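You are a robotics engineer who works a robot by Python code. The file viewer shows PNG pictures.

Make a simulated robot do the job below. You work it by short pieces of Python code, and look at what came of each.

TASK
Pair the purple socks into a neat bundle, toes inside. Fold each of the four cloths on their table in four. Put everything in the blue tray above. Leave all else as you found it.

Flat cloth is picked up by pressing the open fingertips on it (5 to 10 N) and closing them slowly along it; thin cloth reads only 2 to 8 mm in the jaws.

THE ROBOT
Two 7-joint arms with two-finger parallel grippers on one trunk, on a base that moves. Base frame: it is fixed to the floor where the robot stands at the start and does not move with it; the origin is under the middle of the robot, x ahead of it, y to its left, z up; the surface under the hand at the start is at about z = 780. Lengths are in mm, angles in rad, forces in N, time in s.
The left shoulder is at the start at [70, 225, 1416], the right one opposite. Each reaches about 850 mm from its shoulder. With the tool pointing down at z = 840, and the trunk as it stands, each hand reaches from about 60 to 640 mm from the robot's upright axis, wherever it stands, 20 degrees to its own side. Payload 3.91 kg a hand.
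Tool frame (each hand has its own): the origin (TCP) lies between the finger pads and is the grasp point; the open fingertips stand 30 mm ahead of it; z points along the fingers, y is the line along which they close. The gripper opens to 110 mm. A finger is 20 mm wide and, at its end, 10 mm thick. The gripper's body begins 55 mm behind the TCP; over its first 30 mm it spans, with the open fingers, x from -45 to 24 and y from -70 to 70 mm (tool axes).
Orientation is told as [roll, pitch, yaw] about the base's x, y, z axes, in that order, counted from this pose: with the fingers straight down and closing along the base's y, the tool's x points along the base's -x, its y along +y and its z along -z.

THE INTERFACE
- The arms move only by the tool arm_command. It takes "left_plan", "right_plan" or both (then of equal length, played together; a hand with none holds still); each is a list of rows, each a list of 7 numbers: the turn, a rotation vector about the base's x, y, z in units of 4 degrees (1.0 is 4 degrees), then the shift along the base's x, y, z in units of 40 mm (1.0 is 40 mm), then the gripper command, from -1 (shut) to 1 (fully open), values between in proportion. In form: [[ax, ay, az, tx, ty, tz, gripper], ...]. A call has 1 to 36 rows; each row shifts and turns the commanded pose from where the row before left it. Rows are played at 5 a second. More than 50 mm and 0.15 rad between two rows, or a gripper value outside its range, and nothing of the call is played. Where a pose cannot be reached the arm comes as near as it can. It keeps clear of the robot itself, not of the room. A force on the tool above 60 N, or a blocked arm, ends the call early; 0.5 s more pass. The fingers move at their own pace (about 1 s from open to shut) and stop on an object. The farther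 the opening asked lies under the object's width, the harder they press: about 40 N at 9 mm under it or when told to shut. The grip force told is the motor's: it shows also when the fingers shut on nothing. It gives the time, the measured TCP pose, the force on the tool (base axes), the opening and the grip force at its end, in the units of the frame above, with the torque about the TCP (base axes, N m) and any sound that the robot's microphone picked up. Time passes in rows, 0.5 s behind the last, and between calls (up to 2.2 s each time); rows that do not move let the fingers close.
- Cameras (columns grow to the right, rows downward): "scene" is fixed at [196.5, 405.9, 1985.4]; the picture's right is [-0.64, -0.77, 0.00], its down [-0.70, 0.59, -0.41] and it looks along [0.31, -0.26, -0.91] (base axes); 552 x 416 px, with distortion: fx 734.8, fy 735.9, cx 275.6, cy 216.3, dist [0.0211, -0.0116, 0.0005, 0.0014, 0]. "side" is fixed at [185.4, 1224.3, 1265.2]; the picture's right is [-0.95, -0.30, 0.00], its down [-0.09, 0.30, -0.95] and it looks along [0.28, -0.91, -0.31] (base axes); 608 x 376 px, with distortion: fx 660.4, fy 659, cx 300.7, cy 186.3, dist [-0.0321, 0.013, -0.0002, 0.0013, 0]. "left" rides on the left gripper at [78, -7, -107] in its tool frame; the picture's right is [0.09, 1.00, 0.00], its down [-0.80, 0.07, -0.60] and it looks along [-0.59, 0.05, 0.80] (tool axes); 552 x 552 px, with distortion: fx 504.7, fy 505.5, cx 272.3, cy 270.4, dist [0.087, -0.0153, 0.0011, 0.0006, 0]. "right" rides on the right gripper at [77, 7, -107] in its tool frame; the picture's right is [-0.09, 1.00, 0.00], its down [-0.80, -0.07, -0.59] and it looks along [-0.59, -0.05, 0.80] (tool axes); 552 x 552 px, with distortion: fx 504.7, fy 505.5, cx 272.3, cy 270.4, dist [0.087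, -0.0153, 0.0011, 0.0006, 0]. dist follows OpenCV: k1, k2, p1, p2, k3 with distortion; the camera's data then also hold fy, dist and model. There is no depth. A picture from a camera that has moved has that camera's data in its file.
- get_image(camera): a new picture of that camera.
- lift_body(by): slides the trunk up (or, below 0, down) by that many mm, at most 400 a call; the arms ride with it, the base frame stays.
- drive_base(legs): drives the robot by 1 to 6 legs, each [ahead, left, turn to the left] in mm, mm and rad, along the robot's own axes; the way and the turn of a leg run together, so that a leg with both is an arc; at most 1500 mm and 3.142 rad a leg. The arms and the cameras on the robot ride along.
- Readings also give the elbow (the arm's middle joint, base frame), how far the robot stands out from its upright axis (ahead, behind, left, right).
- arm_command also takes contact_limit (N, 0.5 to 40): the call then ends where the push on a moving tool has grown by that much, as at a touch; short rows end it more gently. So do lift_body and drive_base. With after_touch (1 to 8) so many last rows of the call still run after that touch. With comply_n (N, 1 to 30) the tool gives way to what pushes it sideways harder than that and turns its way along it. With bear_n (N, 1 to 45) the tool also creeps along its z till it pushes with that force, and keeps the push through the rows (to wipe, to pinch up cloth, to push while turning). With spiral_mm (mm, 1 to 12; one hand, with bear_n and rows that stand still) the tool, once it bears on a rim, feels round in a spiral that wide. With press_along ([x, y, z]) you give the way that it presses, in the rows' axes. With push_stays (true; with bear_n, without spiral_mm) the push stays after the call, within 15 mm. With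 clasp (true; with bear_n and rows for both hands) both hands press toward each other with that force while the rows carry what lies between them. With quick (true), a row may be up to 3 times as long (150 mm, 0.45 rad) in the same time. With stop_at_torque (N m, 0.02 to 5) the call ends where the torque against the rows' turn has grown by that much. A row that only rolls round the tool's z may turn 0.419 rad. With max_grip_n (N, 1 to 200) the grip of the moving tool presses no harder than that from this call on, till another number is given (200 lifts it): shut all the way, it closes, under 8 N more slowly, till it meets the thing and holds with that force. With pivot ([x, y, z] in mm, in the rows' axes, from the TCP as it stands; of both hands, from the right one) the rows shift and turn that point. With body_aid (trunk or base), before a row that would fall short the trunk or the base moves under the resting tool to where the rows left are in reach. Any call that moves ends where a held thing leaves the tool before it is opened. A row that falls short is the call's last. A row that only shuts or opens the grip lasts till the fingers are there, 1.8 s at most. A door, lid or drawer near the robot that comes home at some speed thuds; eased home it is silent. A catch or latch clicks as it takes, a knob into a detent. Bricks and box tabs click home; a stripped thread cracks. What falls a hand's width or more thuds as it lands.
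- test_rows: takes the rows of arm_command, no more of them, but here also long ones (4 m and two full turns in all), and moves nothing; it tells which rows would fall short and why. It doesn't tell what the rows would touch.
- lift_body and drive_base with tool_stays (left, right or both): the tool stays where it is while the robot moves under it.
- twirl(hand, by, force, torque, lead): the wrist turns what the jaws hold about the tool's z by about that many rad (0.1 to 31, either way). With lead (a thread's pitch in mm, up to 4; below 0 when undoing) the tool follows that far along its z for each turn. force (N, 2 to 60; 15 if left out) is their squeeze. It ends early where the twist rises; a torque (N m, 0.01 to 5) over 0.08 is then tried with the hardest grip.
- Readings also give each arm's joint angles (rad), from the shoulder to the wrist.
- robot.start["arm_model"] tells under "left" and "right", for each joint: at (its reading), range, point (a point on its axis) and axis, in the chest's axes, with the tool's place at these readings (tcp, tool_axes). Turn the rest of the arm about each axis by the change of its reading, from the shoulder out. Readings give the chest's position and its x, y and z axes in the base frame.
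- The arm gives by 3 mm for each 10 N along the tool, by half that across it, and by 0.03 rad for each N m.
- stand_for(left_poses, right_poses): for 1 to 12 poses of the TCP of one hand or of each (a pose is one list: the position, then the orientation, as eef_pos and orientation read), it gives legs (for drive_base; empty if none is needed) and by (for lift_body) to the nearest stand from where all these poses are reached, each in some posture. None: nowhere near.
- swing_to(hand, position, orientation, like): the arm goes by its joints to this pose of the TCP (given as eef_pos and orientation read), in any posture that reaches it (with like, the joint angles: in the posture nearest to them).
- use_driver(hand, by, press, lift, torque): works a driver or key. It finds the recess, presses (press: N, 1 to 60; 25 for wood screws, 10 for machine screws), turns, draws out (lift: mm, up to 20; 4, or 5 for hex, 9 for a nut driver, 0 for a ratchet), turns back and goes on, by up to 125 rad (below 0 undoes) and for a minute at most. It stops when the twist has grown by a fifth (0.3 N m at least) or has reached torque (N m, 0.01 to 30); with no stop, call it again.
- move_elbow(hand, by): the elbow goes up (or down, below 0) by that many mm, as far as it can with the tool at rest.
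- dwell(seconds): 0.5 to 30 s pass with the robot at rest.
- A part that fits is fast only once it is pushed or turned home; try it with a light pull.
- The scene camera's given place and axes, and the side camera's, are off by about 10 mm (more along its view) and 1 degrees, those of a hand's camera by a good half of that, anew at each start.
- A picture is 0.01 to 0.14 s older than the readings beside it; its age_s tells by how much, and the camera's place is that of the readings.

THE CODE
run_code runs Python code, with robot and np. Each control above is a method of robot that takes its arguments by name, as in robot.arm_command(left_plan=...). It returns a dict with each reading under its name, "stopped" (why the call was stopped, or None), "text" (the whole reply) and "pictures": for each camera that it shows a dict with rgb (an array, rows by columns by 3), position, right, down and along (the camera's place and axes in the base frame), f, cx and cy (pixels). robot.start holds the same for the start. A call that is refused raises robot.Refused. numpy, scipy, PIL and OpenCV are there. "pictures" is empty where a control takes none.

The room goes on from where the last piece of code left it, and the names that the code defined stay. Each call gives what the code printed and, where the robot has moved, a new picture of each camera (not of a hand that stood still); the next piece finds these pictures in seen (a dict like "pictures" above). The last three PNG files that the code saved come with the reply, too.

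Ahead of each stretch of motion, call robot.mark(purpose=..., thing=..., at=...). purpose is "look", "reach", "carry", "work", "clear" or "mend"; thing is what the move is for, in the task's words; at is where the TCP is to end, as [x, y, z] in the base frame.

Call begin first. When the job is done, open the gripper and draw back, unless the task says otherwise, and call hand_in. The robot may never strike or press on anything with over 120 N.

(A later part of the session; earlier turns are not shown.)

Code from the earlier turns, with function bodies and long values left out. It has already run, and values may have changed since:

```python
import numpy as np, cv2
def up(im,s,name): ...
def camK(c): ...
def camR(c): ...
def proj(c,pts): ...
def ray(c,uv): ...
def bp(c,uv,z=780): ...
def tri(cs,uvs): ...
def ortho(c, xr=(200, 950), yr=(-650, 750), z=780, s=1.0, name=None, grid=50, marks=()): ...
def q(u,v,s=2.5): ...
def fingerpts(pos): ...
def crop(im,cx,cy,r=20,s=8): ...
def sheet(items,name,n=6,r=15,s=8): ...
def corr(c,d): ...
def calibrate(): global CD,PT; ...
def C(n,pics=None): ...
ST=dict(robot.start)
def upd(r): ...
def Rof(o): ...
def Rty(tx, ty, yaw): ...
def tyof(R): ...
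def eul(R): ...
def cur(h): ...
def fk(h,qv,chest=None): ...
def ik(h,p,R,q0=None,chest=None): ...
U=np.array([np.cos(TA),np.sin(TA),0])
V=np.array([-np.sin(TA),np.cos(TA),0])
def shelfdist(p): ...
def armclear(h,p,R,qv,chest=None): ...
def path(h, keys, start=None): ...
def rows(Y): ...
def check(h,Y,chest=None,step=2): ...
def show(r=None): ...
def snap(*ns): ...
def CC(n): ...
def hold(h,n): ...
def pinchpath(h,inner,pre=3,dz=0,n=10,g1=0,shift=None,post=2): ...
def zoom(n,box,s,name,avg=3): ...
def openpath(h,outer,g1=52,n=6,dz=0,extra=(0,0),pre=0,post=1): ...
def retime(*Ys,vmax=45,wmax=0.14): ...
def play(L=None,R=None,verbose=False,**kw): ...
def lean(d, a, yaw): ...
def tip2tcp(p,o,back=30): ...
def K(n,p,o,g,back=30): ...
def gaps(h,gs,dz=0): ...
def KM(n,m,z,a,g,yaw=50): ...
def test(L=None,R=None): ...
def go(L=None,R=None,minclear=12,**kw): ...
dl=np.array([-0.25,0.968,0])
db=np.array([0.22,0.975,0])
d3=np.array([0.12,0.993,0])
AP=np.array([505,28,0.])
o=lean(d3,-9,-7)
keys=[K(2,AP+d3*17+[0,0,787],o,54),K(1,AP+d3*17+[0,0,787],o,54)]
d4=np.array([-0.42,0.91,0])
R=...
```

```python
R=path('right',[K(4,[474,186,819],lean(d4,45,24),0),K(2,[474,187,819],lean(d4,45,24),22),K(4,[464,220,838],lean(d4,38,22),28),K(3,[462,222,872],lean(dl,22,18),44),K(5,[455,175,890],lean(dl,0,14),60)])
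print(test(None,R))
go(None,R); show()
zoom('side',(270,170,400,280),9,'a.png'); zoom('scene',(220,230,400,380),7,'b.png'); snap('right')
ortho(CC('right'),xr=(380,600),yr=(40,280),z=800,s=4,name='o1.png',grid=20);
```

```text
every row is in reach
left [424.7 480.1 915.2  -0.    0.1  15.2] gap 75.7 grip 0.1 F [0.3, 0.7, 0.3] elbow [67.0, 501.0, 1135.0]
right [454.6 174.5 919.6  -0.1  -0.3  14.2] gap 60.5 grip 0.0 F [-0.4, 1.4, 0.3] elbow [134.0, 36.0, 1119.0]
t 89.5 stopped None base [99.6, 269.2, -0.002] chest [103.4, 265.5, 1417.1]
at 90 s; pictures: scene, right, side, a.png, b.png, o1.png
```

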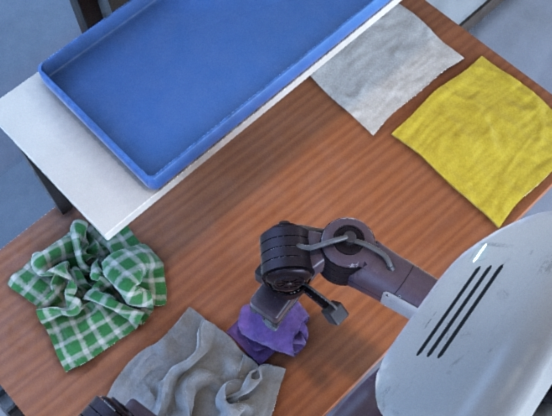

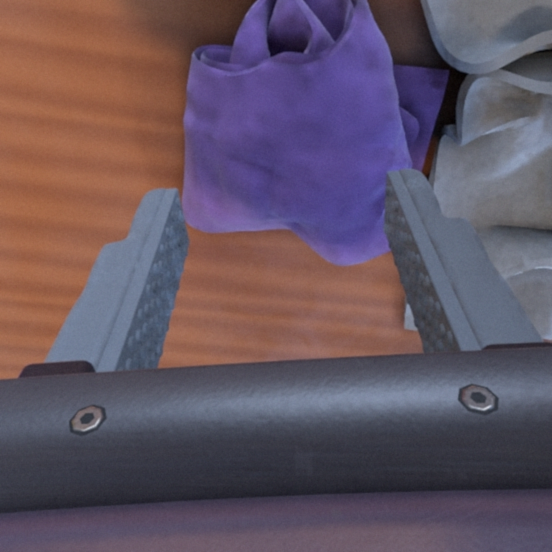

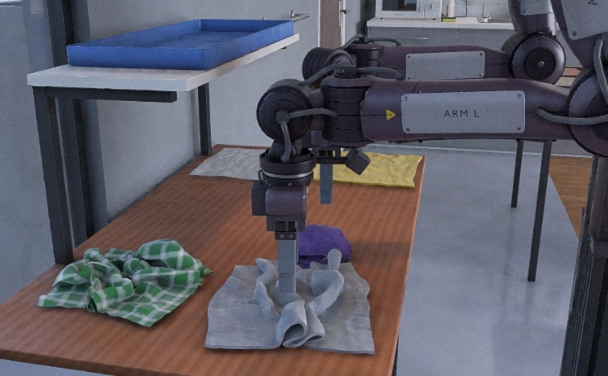

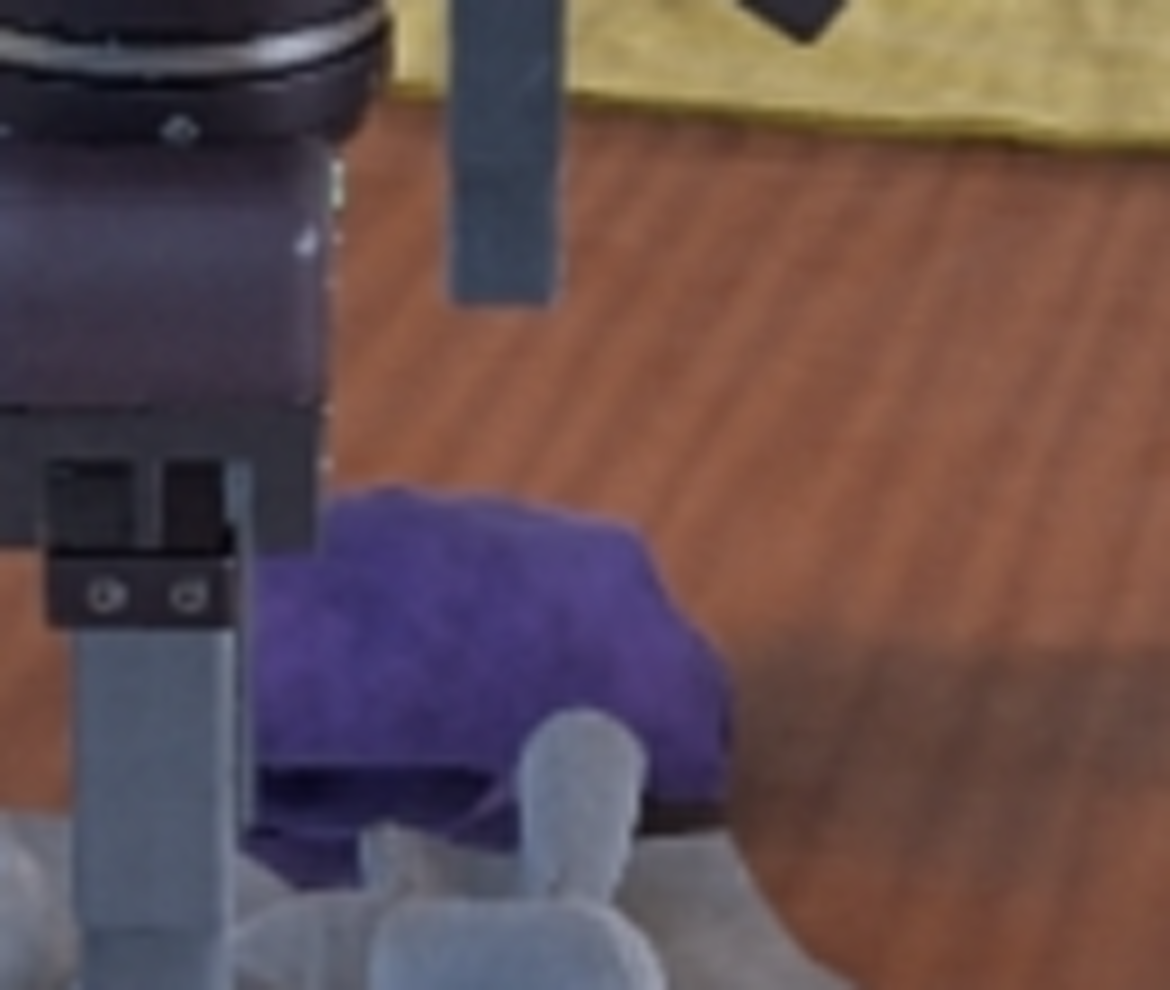

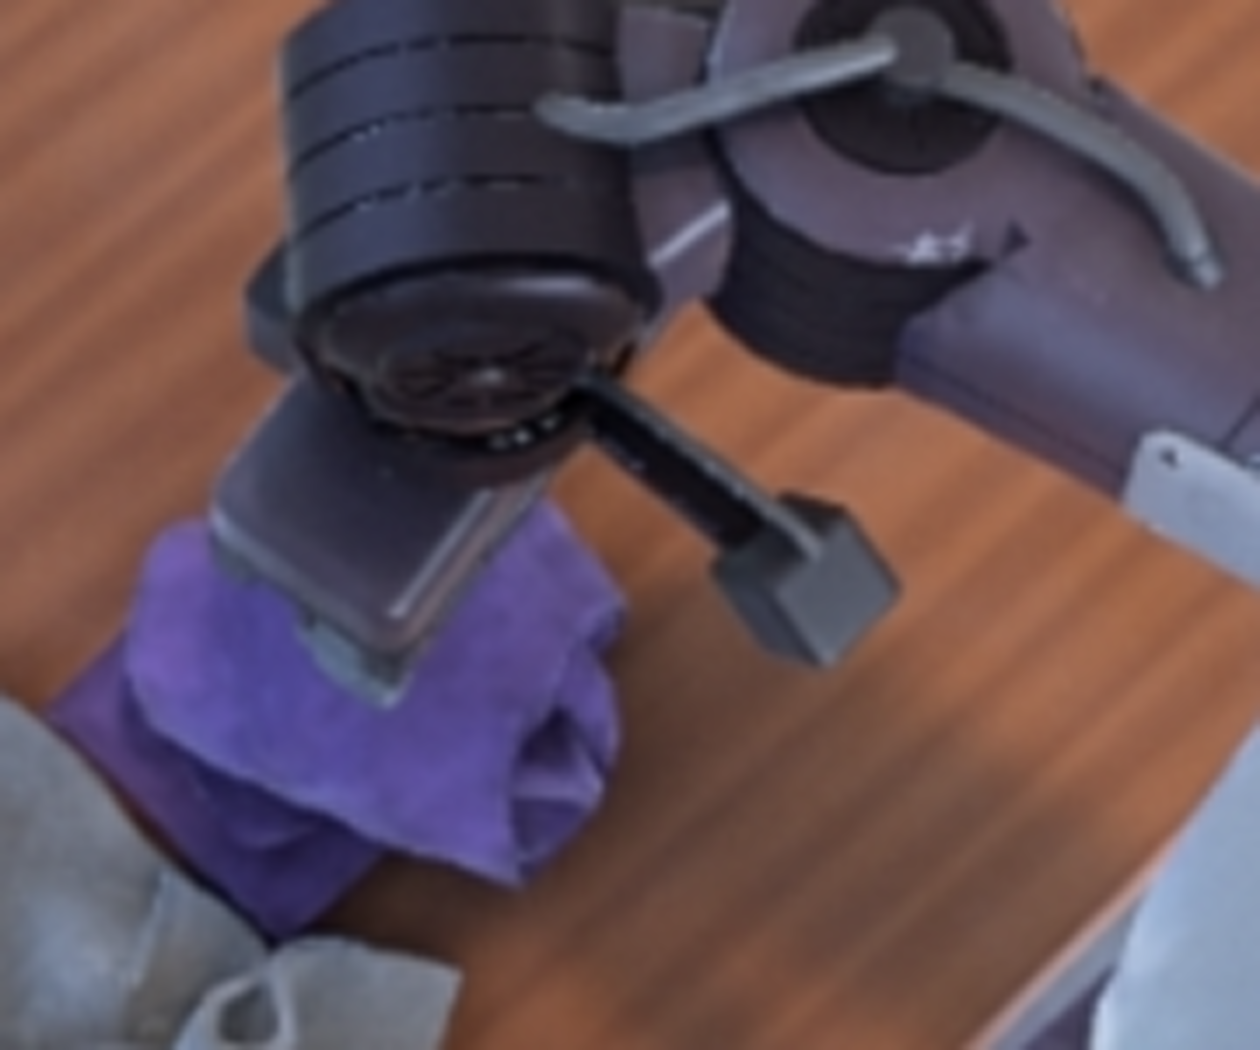

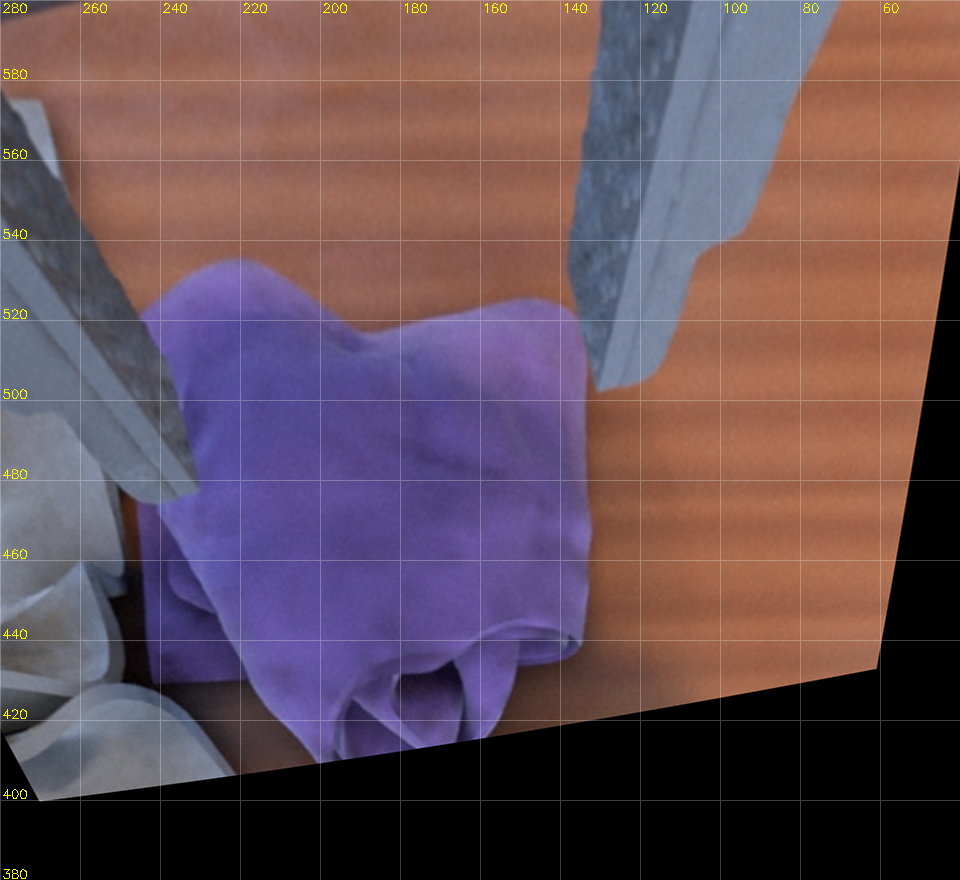

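```python
robot.mark(purpose='reach',thing='bundle of purple socks',at=[474,180,826])
dy=np.array([0,1.,0]); AP=np.array([474,134,0.]); o=lean(dy,-14,0)
R=path('right',[K(4,AP+dy*24+[0,0,850],o,68),K(5,AP+dy*24+[0,0,795],o,68)])
go(None,R)
keys=[K(2,AP+dy*24+[0,0,790],o,68),K(1,AP+dy*24+[0,0,790],o,68)]
for i,g in enumerate([61,54,47,40,33,26,20,0,0,0,0]):
    sh=min(25,max(0,(i)*3.5)); keys.append(K(1,AP+dy*(24+sh)+[0,0,790+2*min(1,i/7)],o,g))
go(None,path('right',keys),bear_n=4); show()
zoom('side',(270,170,400,280),9,'a.png')
```

```text
left [424.8 480.1 915.2  -0.    0.1  15.2] gap 75.7 grip 0.1 F [0.5, 0.4, -0.1] elbow [68.0, 501.0, 1135.0]
right [474.8 173.5 830.3  13.9  -0.2  -0.4] gap 12.1 grip 37.0 F [-1.3, 0.4, 6.1] elbow [146.0, 56.0, 1118.0]
t 95.5 stopped None base [99.6, 269.3, -0.002] chest [103.1, 265.5, 1416.9]
at 96 s; pictures: scene, right, side, a.png
```

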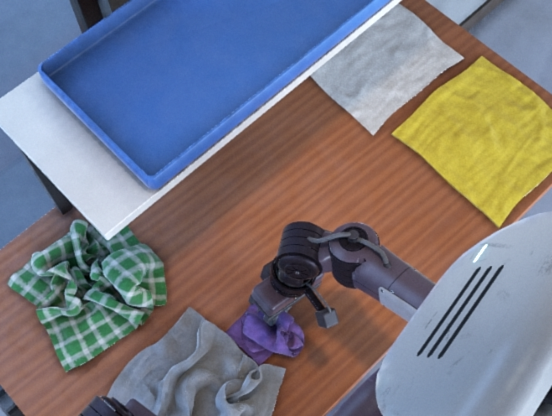

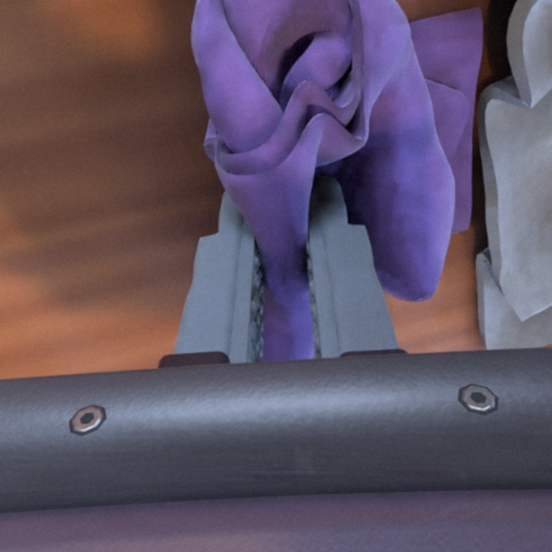

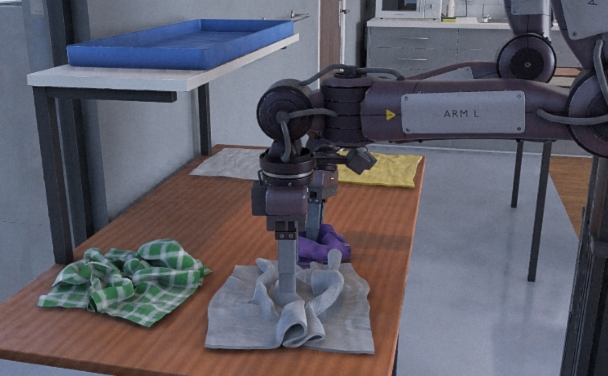

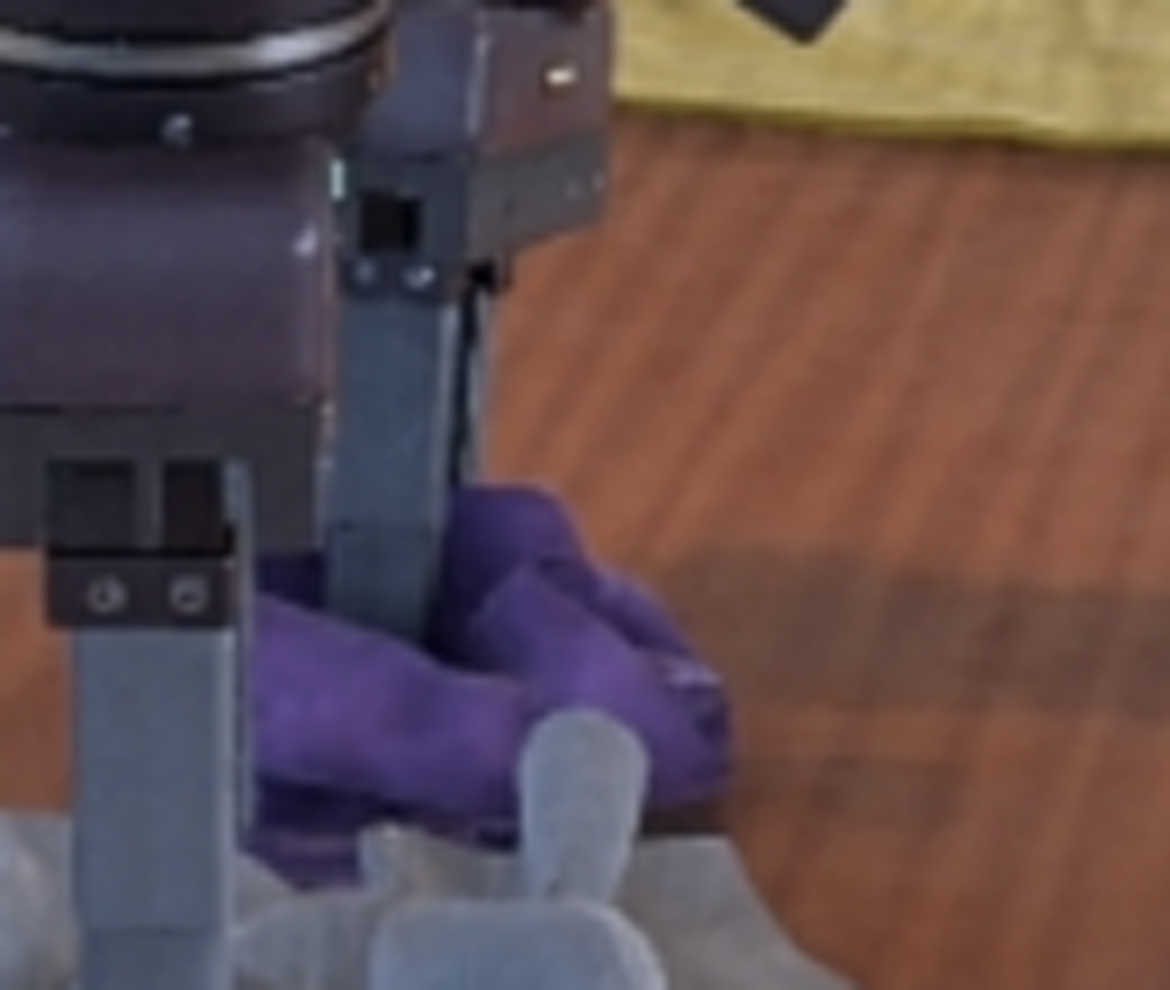

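```python
TR0=np.array([636.,250,0])   # tray outer front-left rim corner
def tray(u,v,z): return TR0+U*u-V*v+[0,0,z]
def back(a,yaw=-86): return lean(U,-a,yaw)
R=path('right',[K(4,[474,178,860],lean(dy,-10,-5),0),K(8,[520,165,1050],lean([0.8,0.6],-22,-48),0),K(7,[565,165,1235],back(36,-82),0),K(4,[640,170,1262],back(36),0)])
R2=path('right',[K(6,tray(190,80,1255),back(36),0),K(4,tray(205,80,1195),back(36),0),K(5,tray(170,80,1140),back(40),0)],start=R[-1])
check('right',np.vstack([R,R2[1:]]))
print(test(None,R)); print(test(None,np.vstack([R,R2[1:]])))
```

```text
right ik err max 0.5 shelf clearance [140, 129, 123, 125, 102, 86, 83, 101, 142, 180, 191, 176, 146, 137, 146, 144, 113, 83, 58, 35, 35] q [ 0.61 -0.02 -0.35  1.41  0.01 -1.32  1.85]
right hand would fall short: row 11, 12, 13, 14, 15, 16, 17, 18, 19, 20 (row 11: joint 5, 7 at its end (1 is at the shoulder); short by 24.0 mm and 0.105 rad; another posture of the arm reaches the last pose; with body_aid the robot looks for a place from which the rows are in reach)
right hand would fall short: row 10, 11, 12, 13, 14, 15, 16, 17, 18, 19, 20, 21, 22, 23, 24, 25, 26, 27, 28, 29, 30, 31, 32 (row 10: joint 5, 7 at its end (1 is at the shoulder); short by 17.0 mm and 0.07 rad; another posture of the arm reaches the last pose; with body_aid the robot looks for a place from which the rows are in reach)
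at 96 s; pictures: scene, side
```

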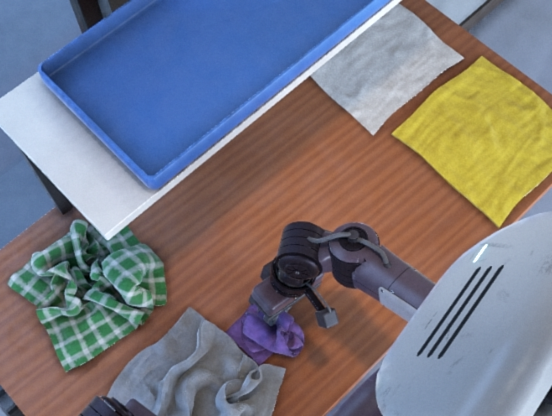

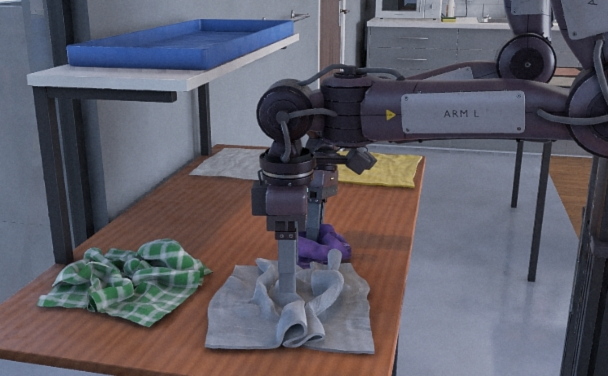

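```python
print(ST['right_joint angles'])
for a1,a2,a3,yy in [(20,38,50,165),(25,45,55,165),(25,45,55,110),(30,50,60,110),(10,25,36,100)]:
    R=path('right',[K(5,[478,176,865],lean([1,0.1],-a1,-10),0),K(8,[530,yy,1050],back(a2,-50),0),K(7,[570,yy,1235],back(a3,-82),0),K(4,[650,yy,1262],back(a3),0)])
    R2=path('right',[K(6,tray(190,80,1255),back(45),0),K(4,tray(205,80,1195),back(38),0),K(5,tray(170,80,1140),back(38),0)],start=R[-1])
    print(a1,a2,a3,yy,test(None,np.vstack([R,R2[1:]]))[:330])
```

```text
[-0.152, -0.049, -0.075, 1.468, -0.604, -1.244, 0.654]
20 38 50 165 every row is in reach
25 45 55 165 every row is in reach
25 45 55 110 right hand would fall short: row 17, 18 (row 17: joint 4, 5 at its end (1 is at the shoulder); short by 20.0 mm and 0.052 rad; another posture of the arm reaches the last pose; with body_aid the robot looks for a place from which the rows are in reach)
30 50 60 110 right hand would fall short: row 16, 17, 18, 19 (row 16: joint 4 at its end (1 is at the shoulder); short by 25.0 mm and 0.07 rad; another posture of the arm reaches the last pose; with body_aid the robot looks for a place from which the rows are in reach)
10 25 36 100 every row is in reach
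at 96 s; pictures: scene, side
```

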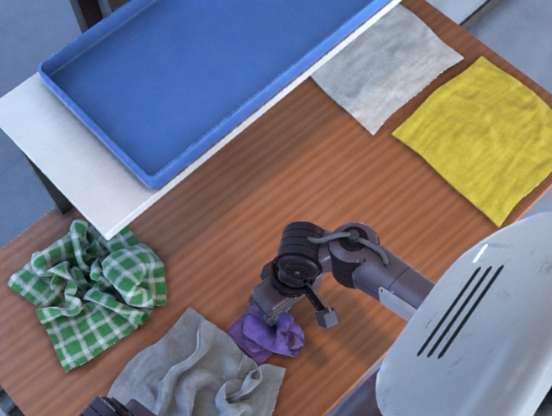

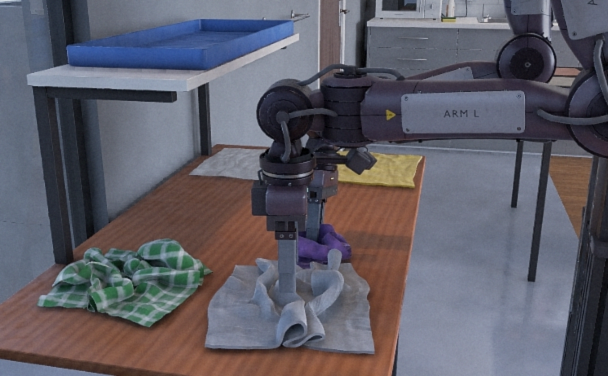

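```python
robot.mark(purpose='carry',thing='bundle of purple socks',at=[790,180,1165])
R=path('right',[K(5,[478,176,865],lean([1,0.1],-20,-10),0),K(8,[530,165,1050],back(38,-50),0),K(8,[575,165,1245],back(48,-84),0)])
go(None,R); show(); print(ST['right_joint angles'])
zoom('side',(180,0,400,130),6,'a.png'); zoom('scene',(100,100,400,330),4,'b.png')
```

```text
left [424.9 479.7 915.1   0.1   0.1  15.2] gap 75.7 grip 0.1 F [1.0, -0.1, 0.0] elbow [67.0, 501.0, 1135.0]
right [ 552.5  164.2 1262.9    3.8  -47.8  -83.9] gap 11.3 grip 34.5 F [-1.5, 1.3, 3.0] elbow [336.0, -135.0, 1236.9]
t 100.9 stopped None base [99.6, 269.3, -0.002] chest [104.4, 265.0, 1416.9]
[0.705, 0.684, -1.115, 2.433, 0.948, -1.787, 1.782]
at 103 s; pictures: scene, right, side, a.png, b.png
```

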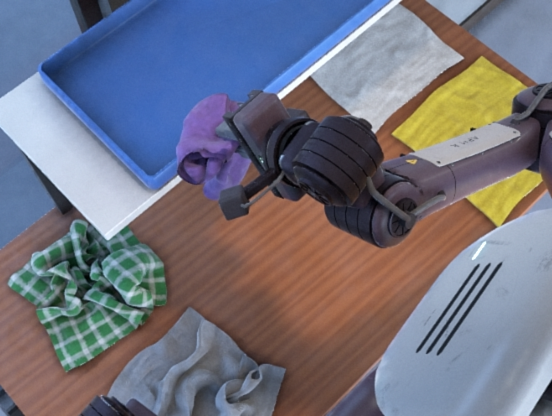

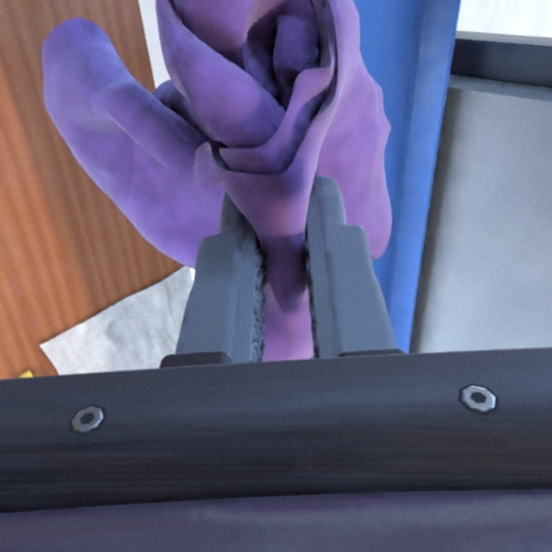

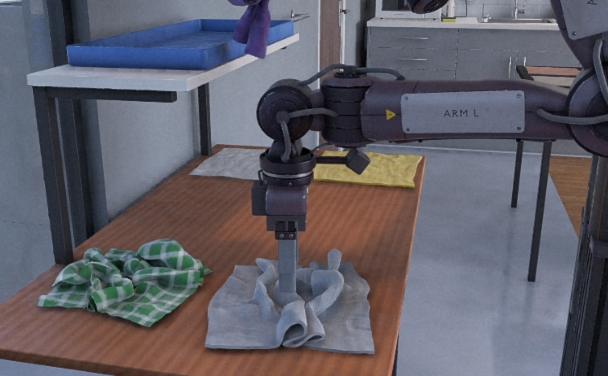

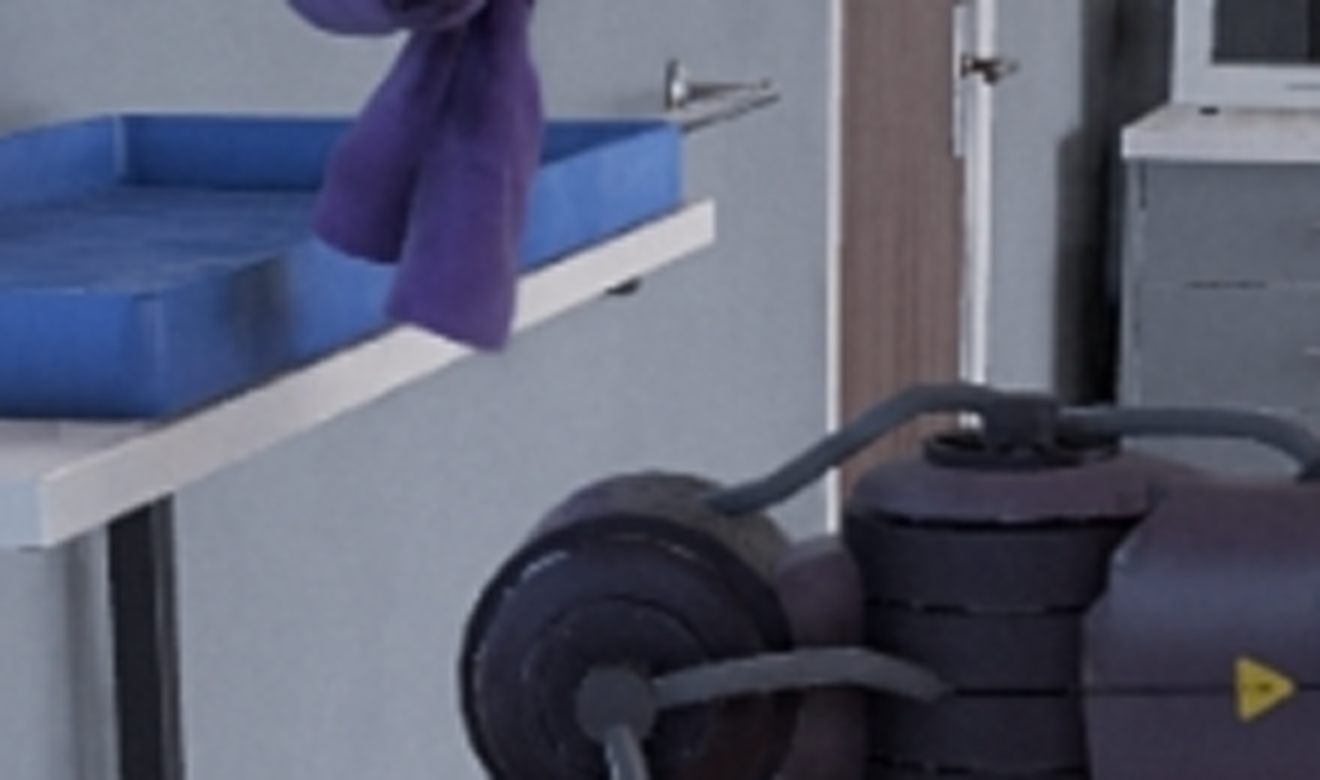

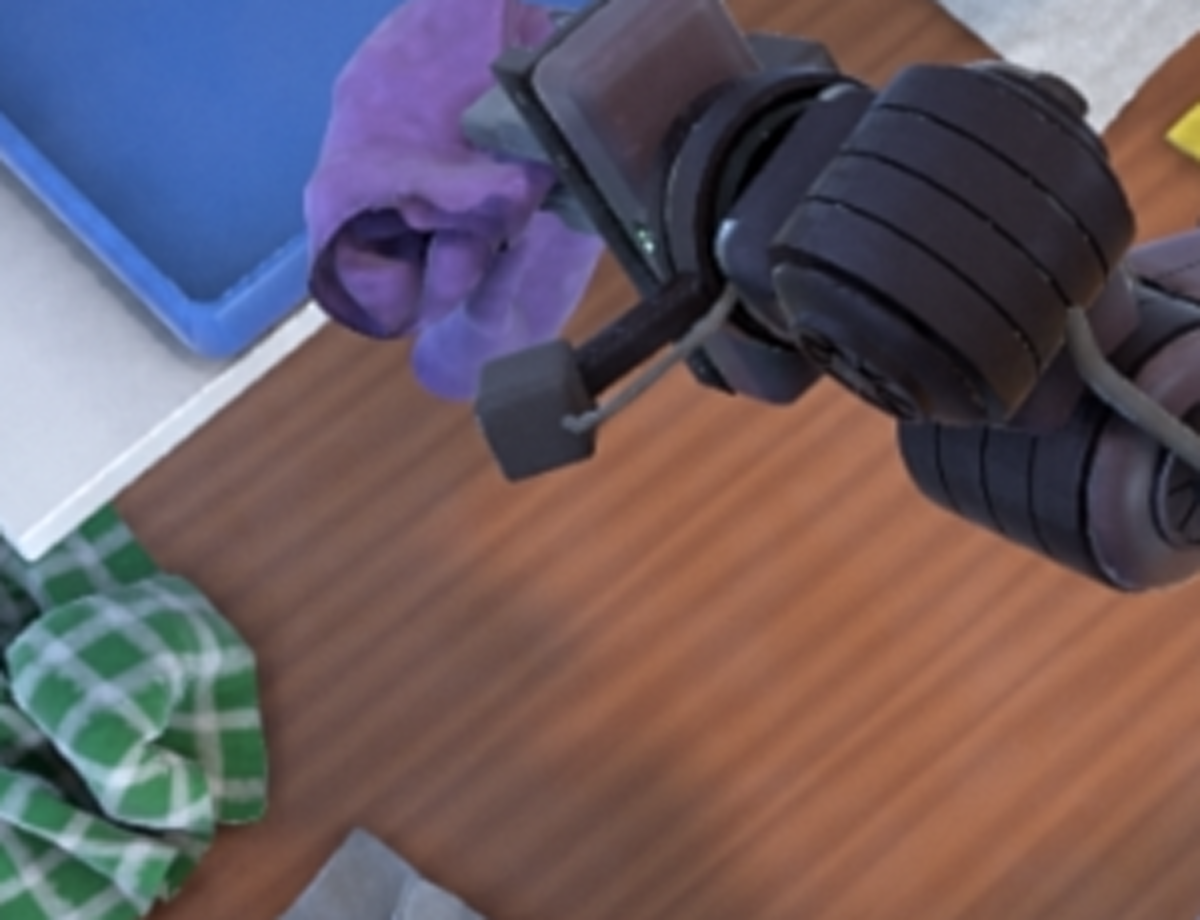

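```python
R=path('right',[K(3,[610,167,1278],back(48),0),K(7,tray(200,90,1262),back(44),0),K(3,tray(216,90,1226),back(42),0),K(4,tray(168,90,1186),back(40),0),K(5,tray(156,90,1142),back(36),0)])
check('right',R)
go(None,R); show(); print(ST['right_joint angles'])
zoom('side',(40,0,300,110),5,'a.png'); zoom('scene',(20,0,280,200),5,'b.png')
```

```text
right ik err max 0.0 shelf clearance [184, 189, 169, 136, 132, 144, 129, 107, 81, 61, 45, 34, 34] q [ 0.61 -0.16 -0.3   1.39  0.66 -1.37  1.17]
left [424.9 480.4 915.1  -0.    0.1  15.2] gap 75.7 grip 0.1 F [1.3, -0.5, 0.0] elbow [66.0, 501.0, 1136.0]
right [ 780.1  170.8 1166.8    2.4  -36.   -86. ] gap 11.3 grip 34.6 F [-1.0, 1.2, 3.7] elbow [356.0, 107.0, 1189.0]
t 108.7 stopped None base [99.6, 269.3, -0.002] chest [105.1, 266.0, 1417.3]
[0.614, -0.202, -0.288, 1.391, 0.829, -1.353, 0.986]
at 109 s; pictures: scene, right, side, a.png, b.png
```

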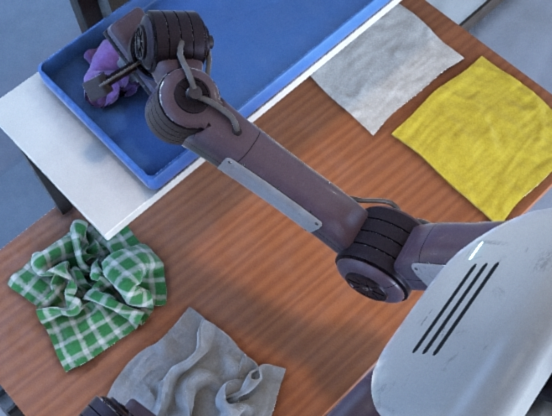

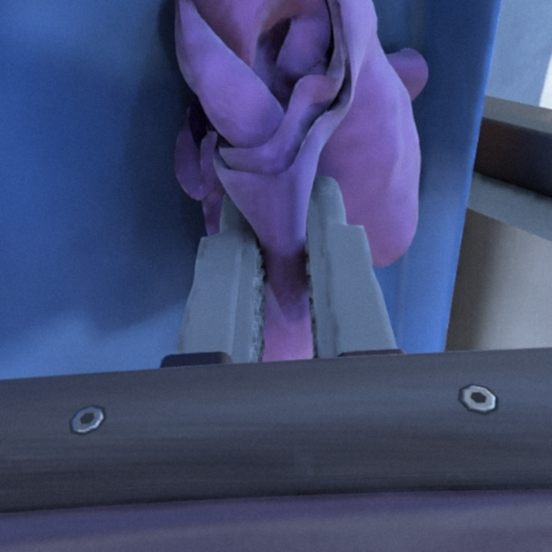

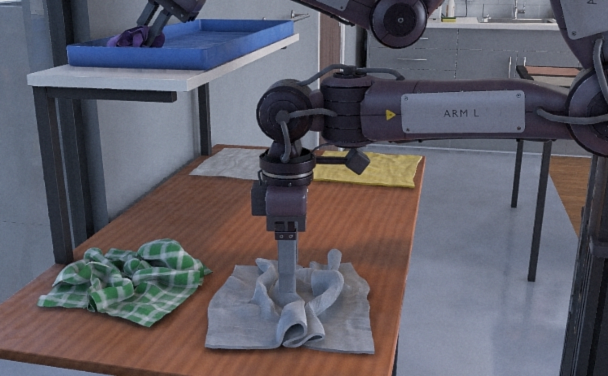

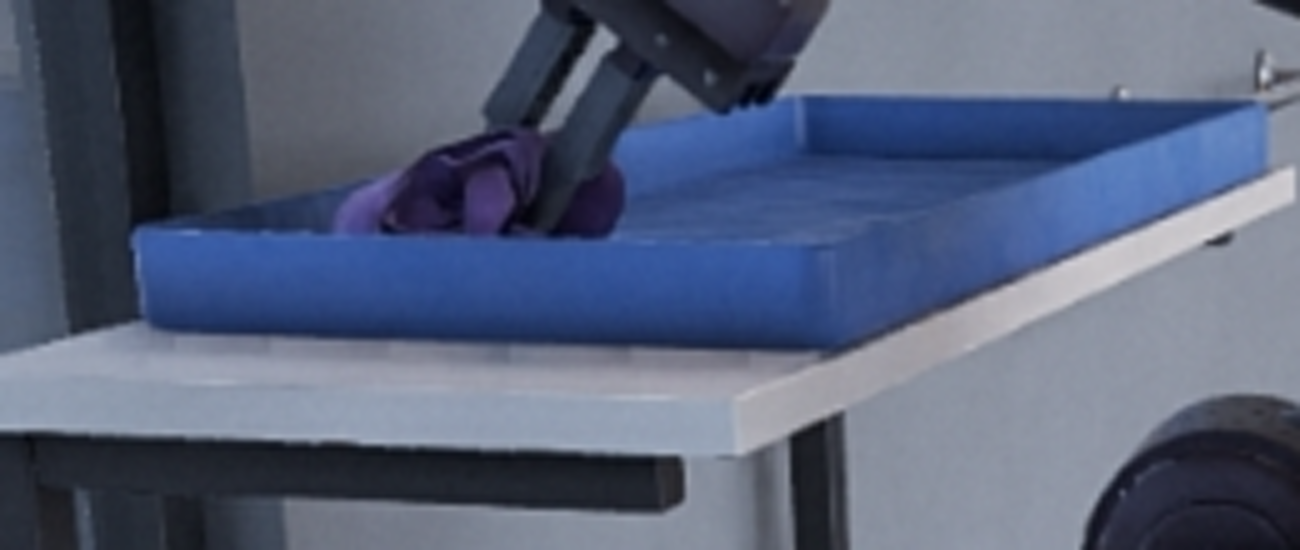

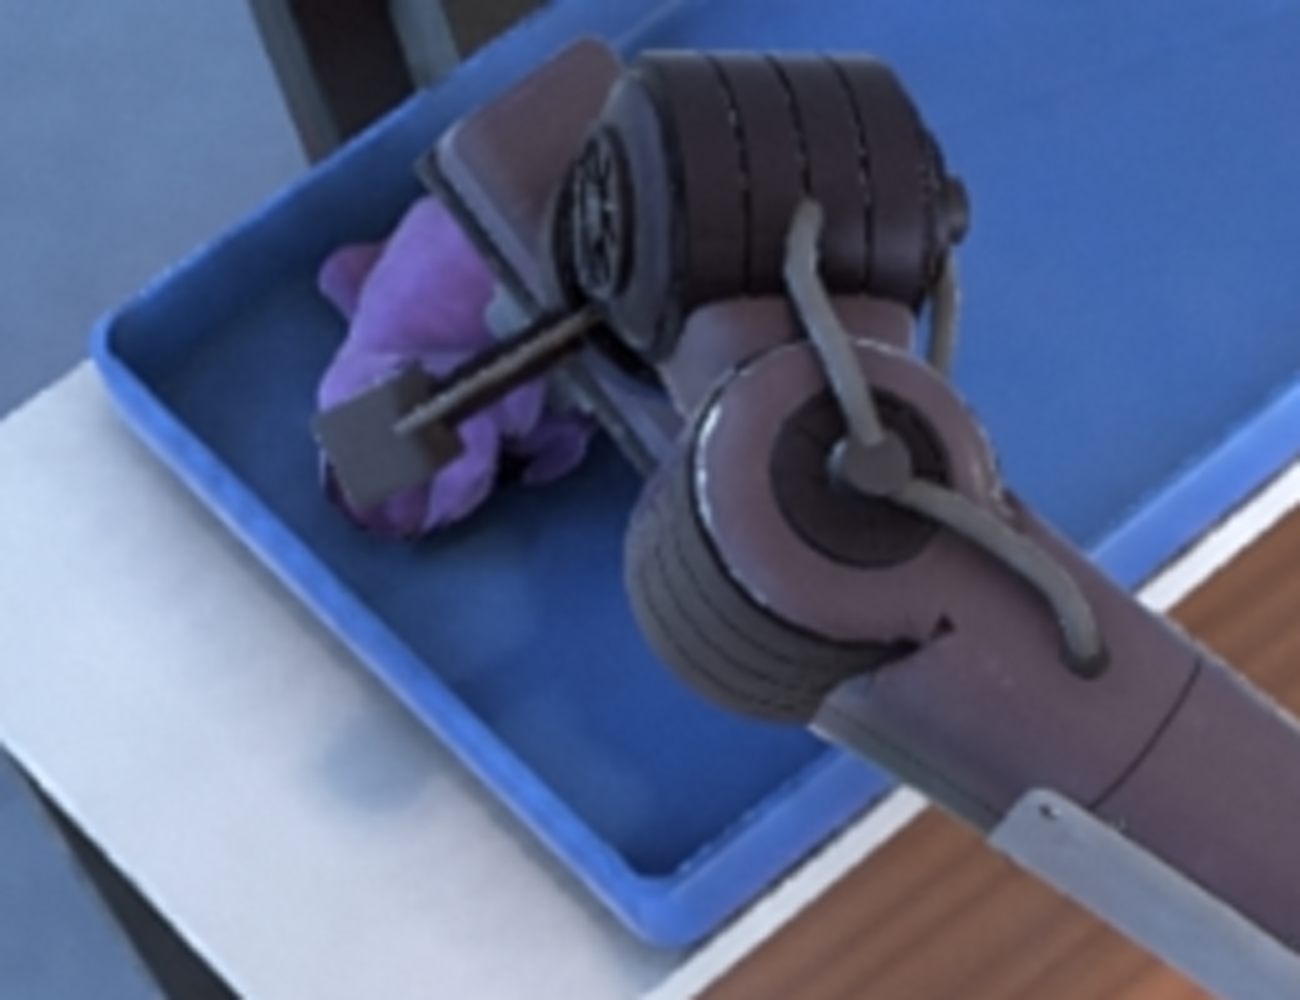

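```python
robot.mark(purpose='clear',thing='bundle of purple socks',at=[660,150,1250])
R=path('right',[K(2,tray(156,90,1141),back(36),26),K(4,tray(120,90,1168),back(38),32),K(5,tray(40,100,1225),back(42),50)])
go(None,R); show()
zoom('side',(40,0,300,110),5,'a.png'); zoom('scene',(20,0,220,160),7,'b.png')
```

```text
left [424.7 479.8 915.2  -0.    0.1  15.2] gap 75.7 grip 0.0 F [1.7, -0.5, 0.0] elbow [66.0, 501.0, 1136.0]
right [ 662.8  151.2 1247.     3.1  -41.7  -86. ] gap 50.3 grip 0.0 F [-1.7, 0.5, 3.5] elbow [348.0, -35.0, 1186.0]
t 112.0 stopped None base [99.6, 269.3, -0.002] chest [104.7, 265.2, 1417.3]
at 112 s; pictures: scene, right, side, a.png, b.png
```

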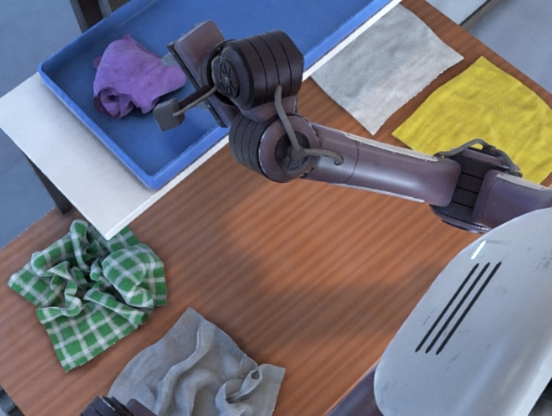

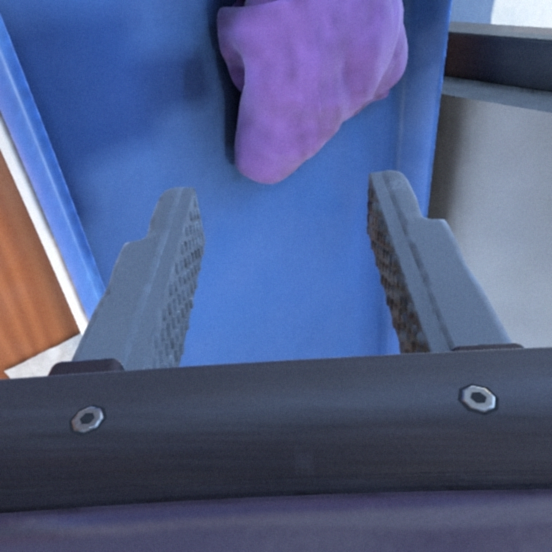

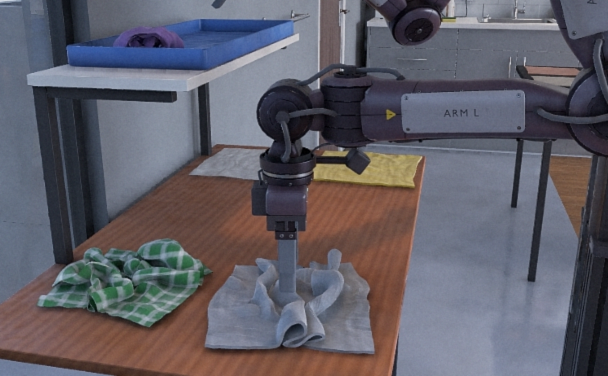

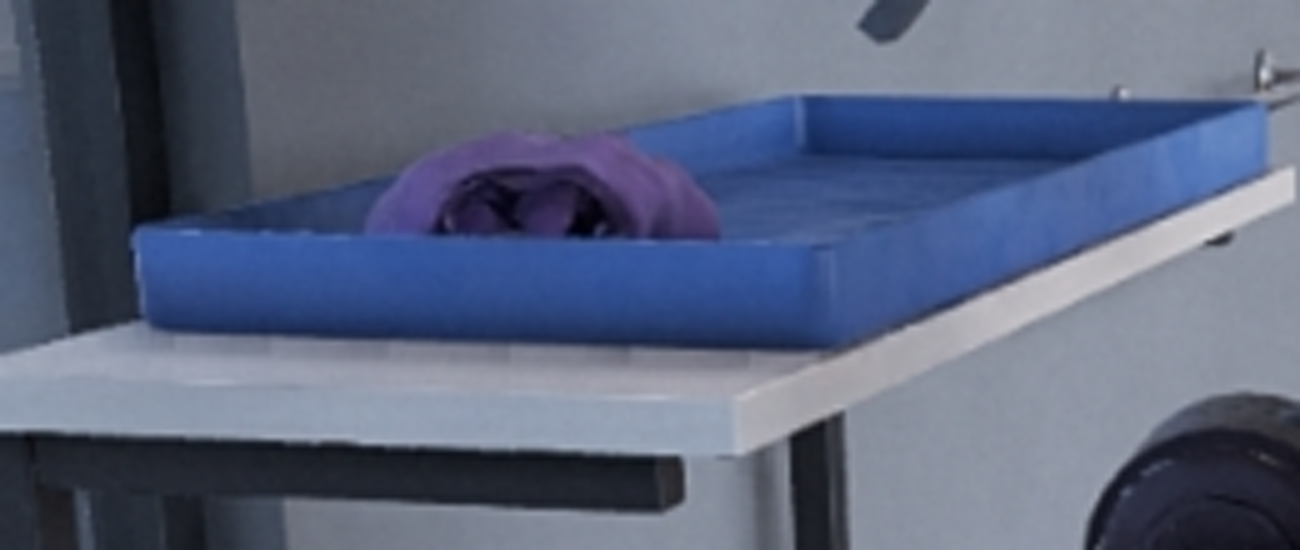

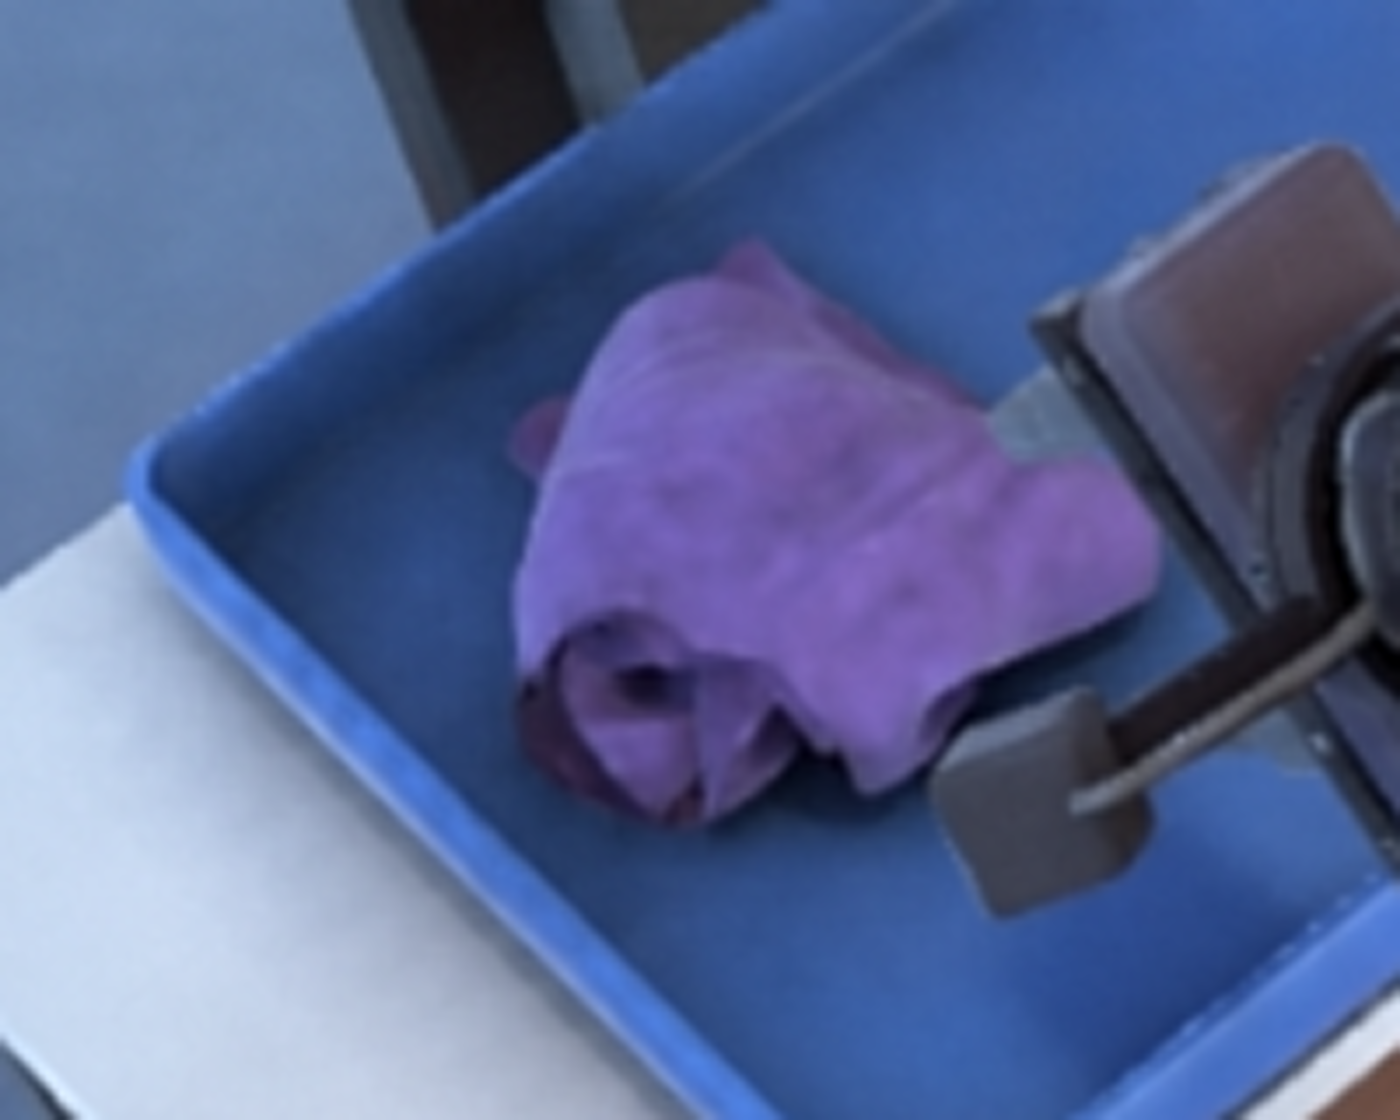

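```python
snap('right','left')
ortho(CC('scene'),xr=(640,920),yr=(0,300),z=1135,s=3.5,name='o1.png',grid=20)
ortho(CC('scene'),xr=(280,880),yr=(150,620),z=785,s=2,name='o2.png',grid=20)
zoom('side',(190,235,390,370),7,'a.png')
```

```text
at 112 s; pictures: o1.png, o2.png, a.png
```

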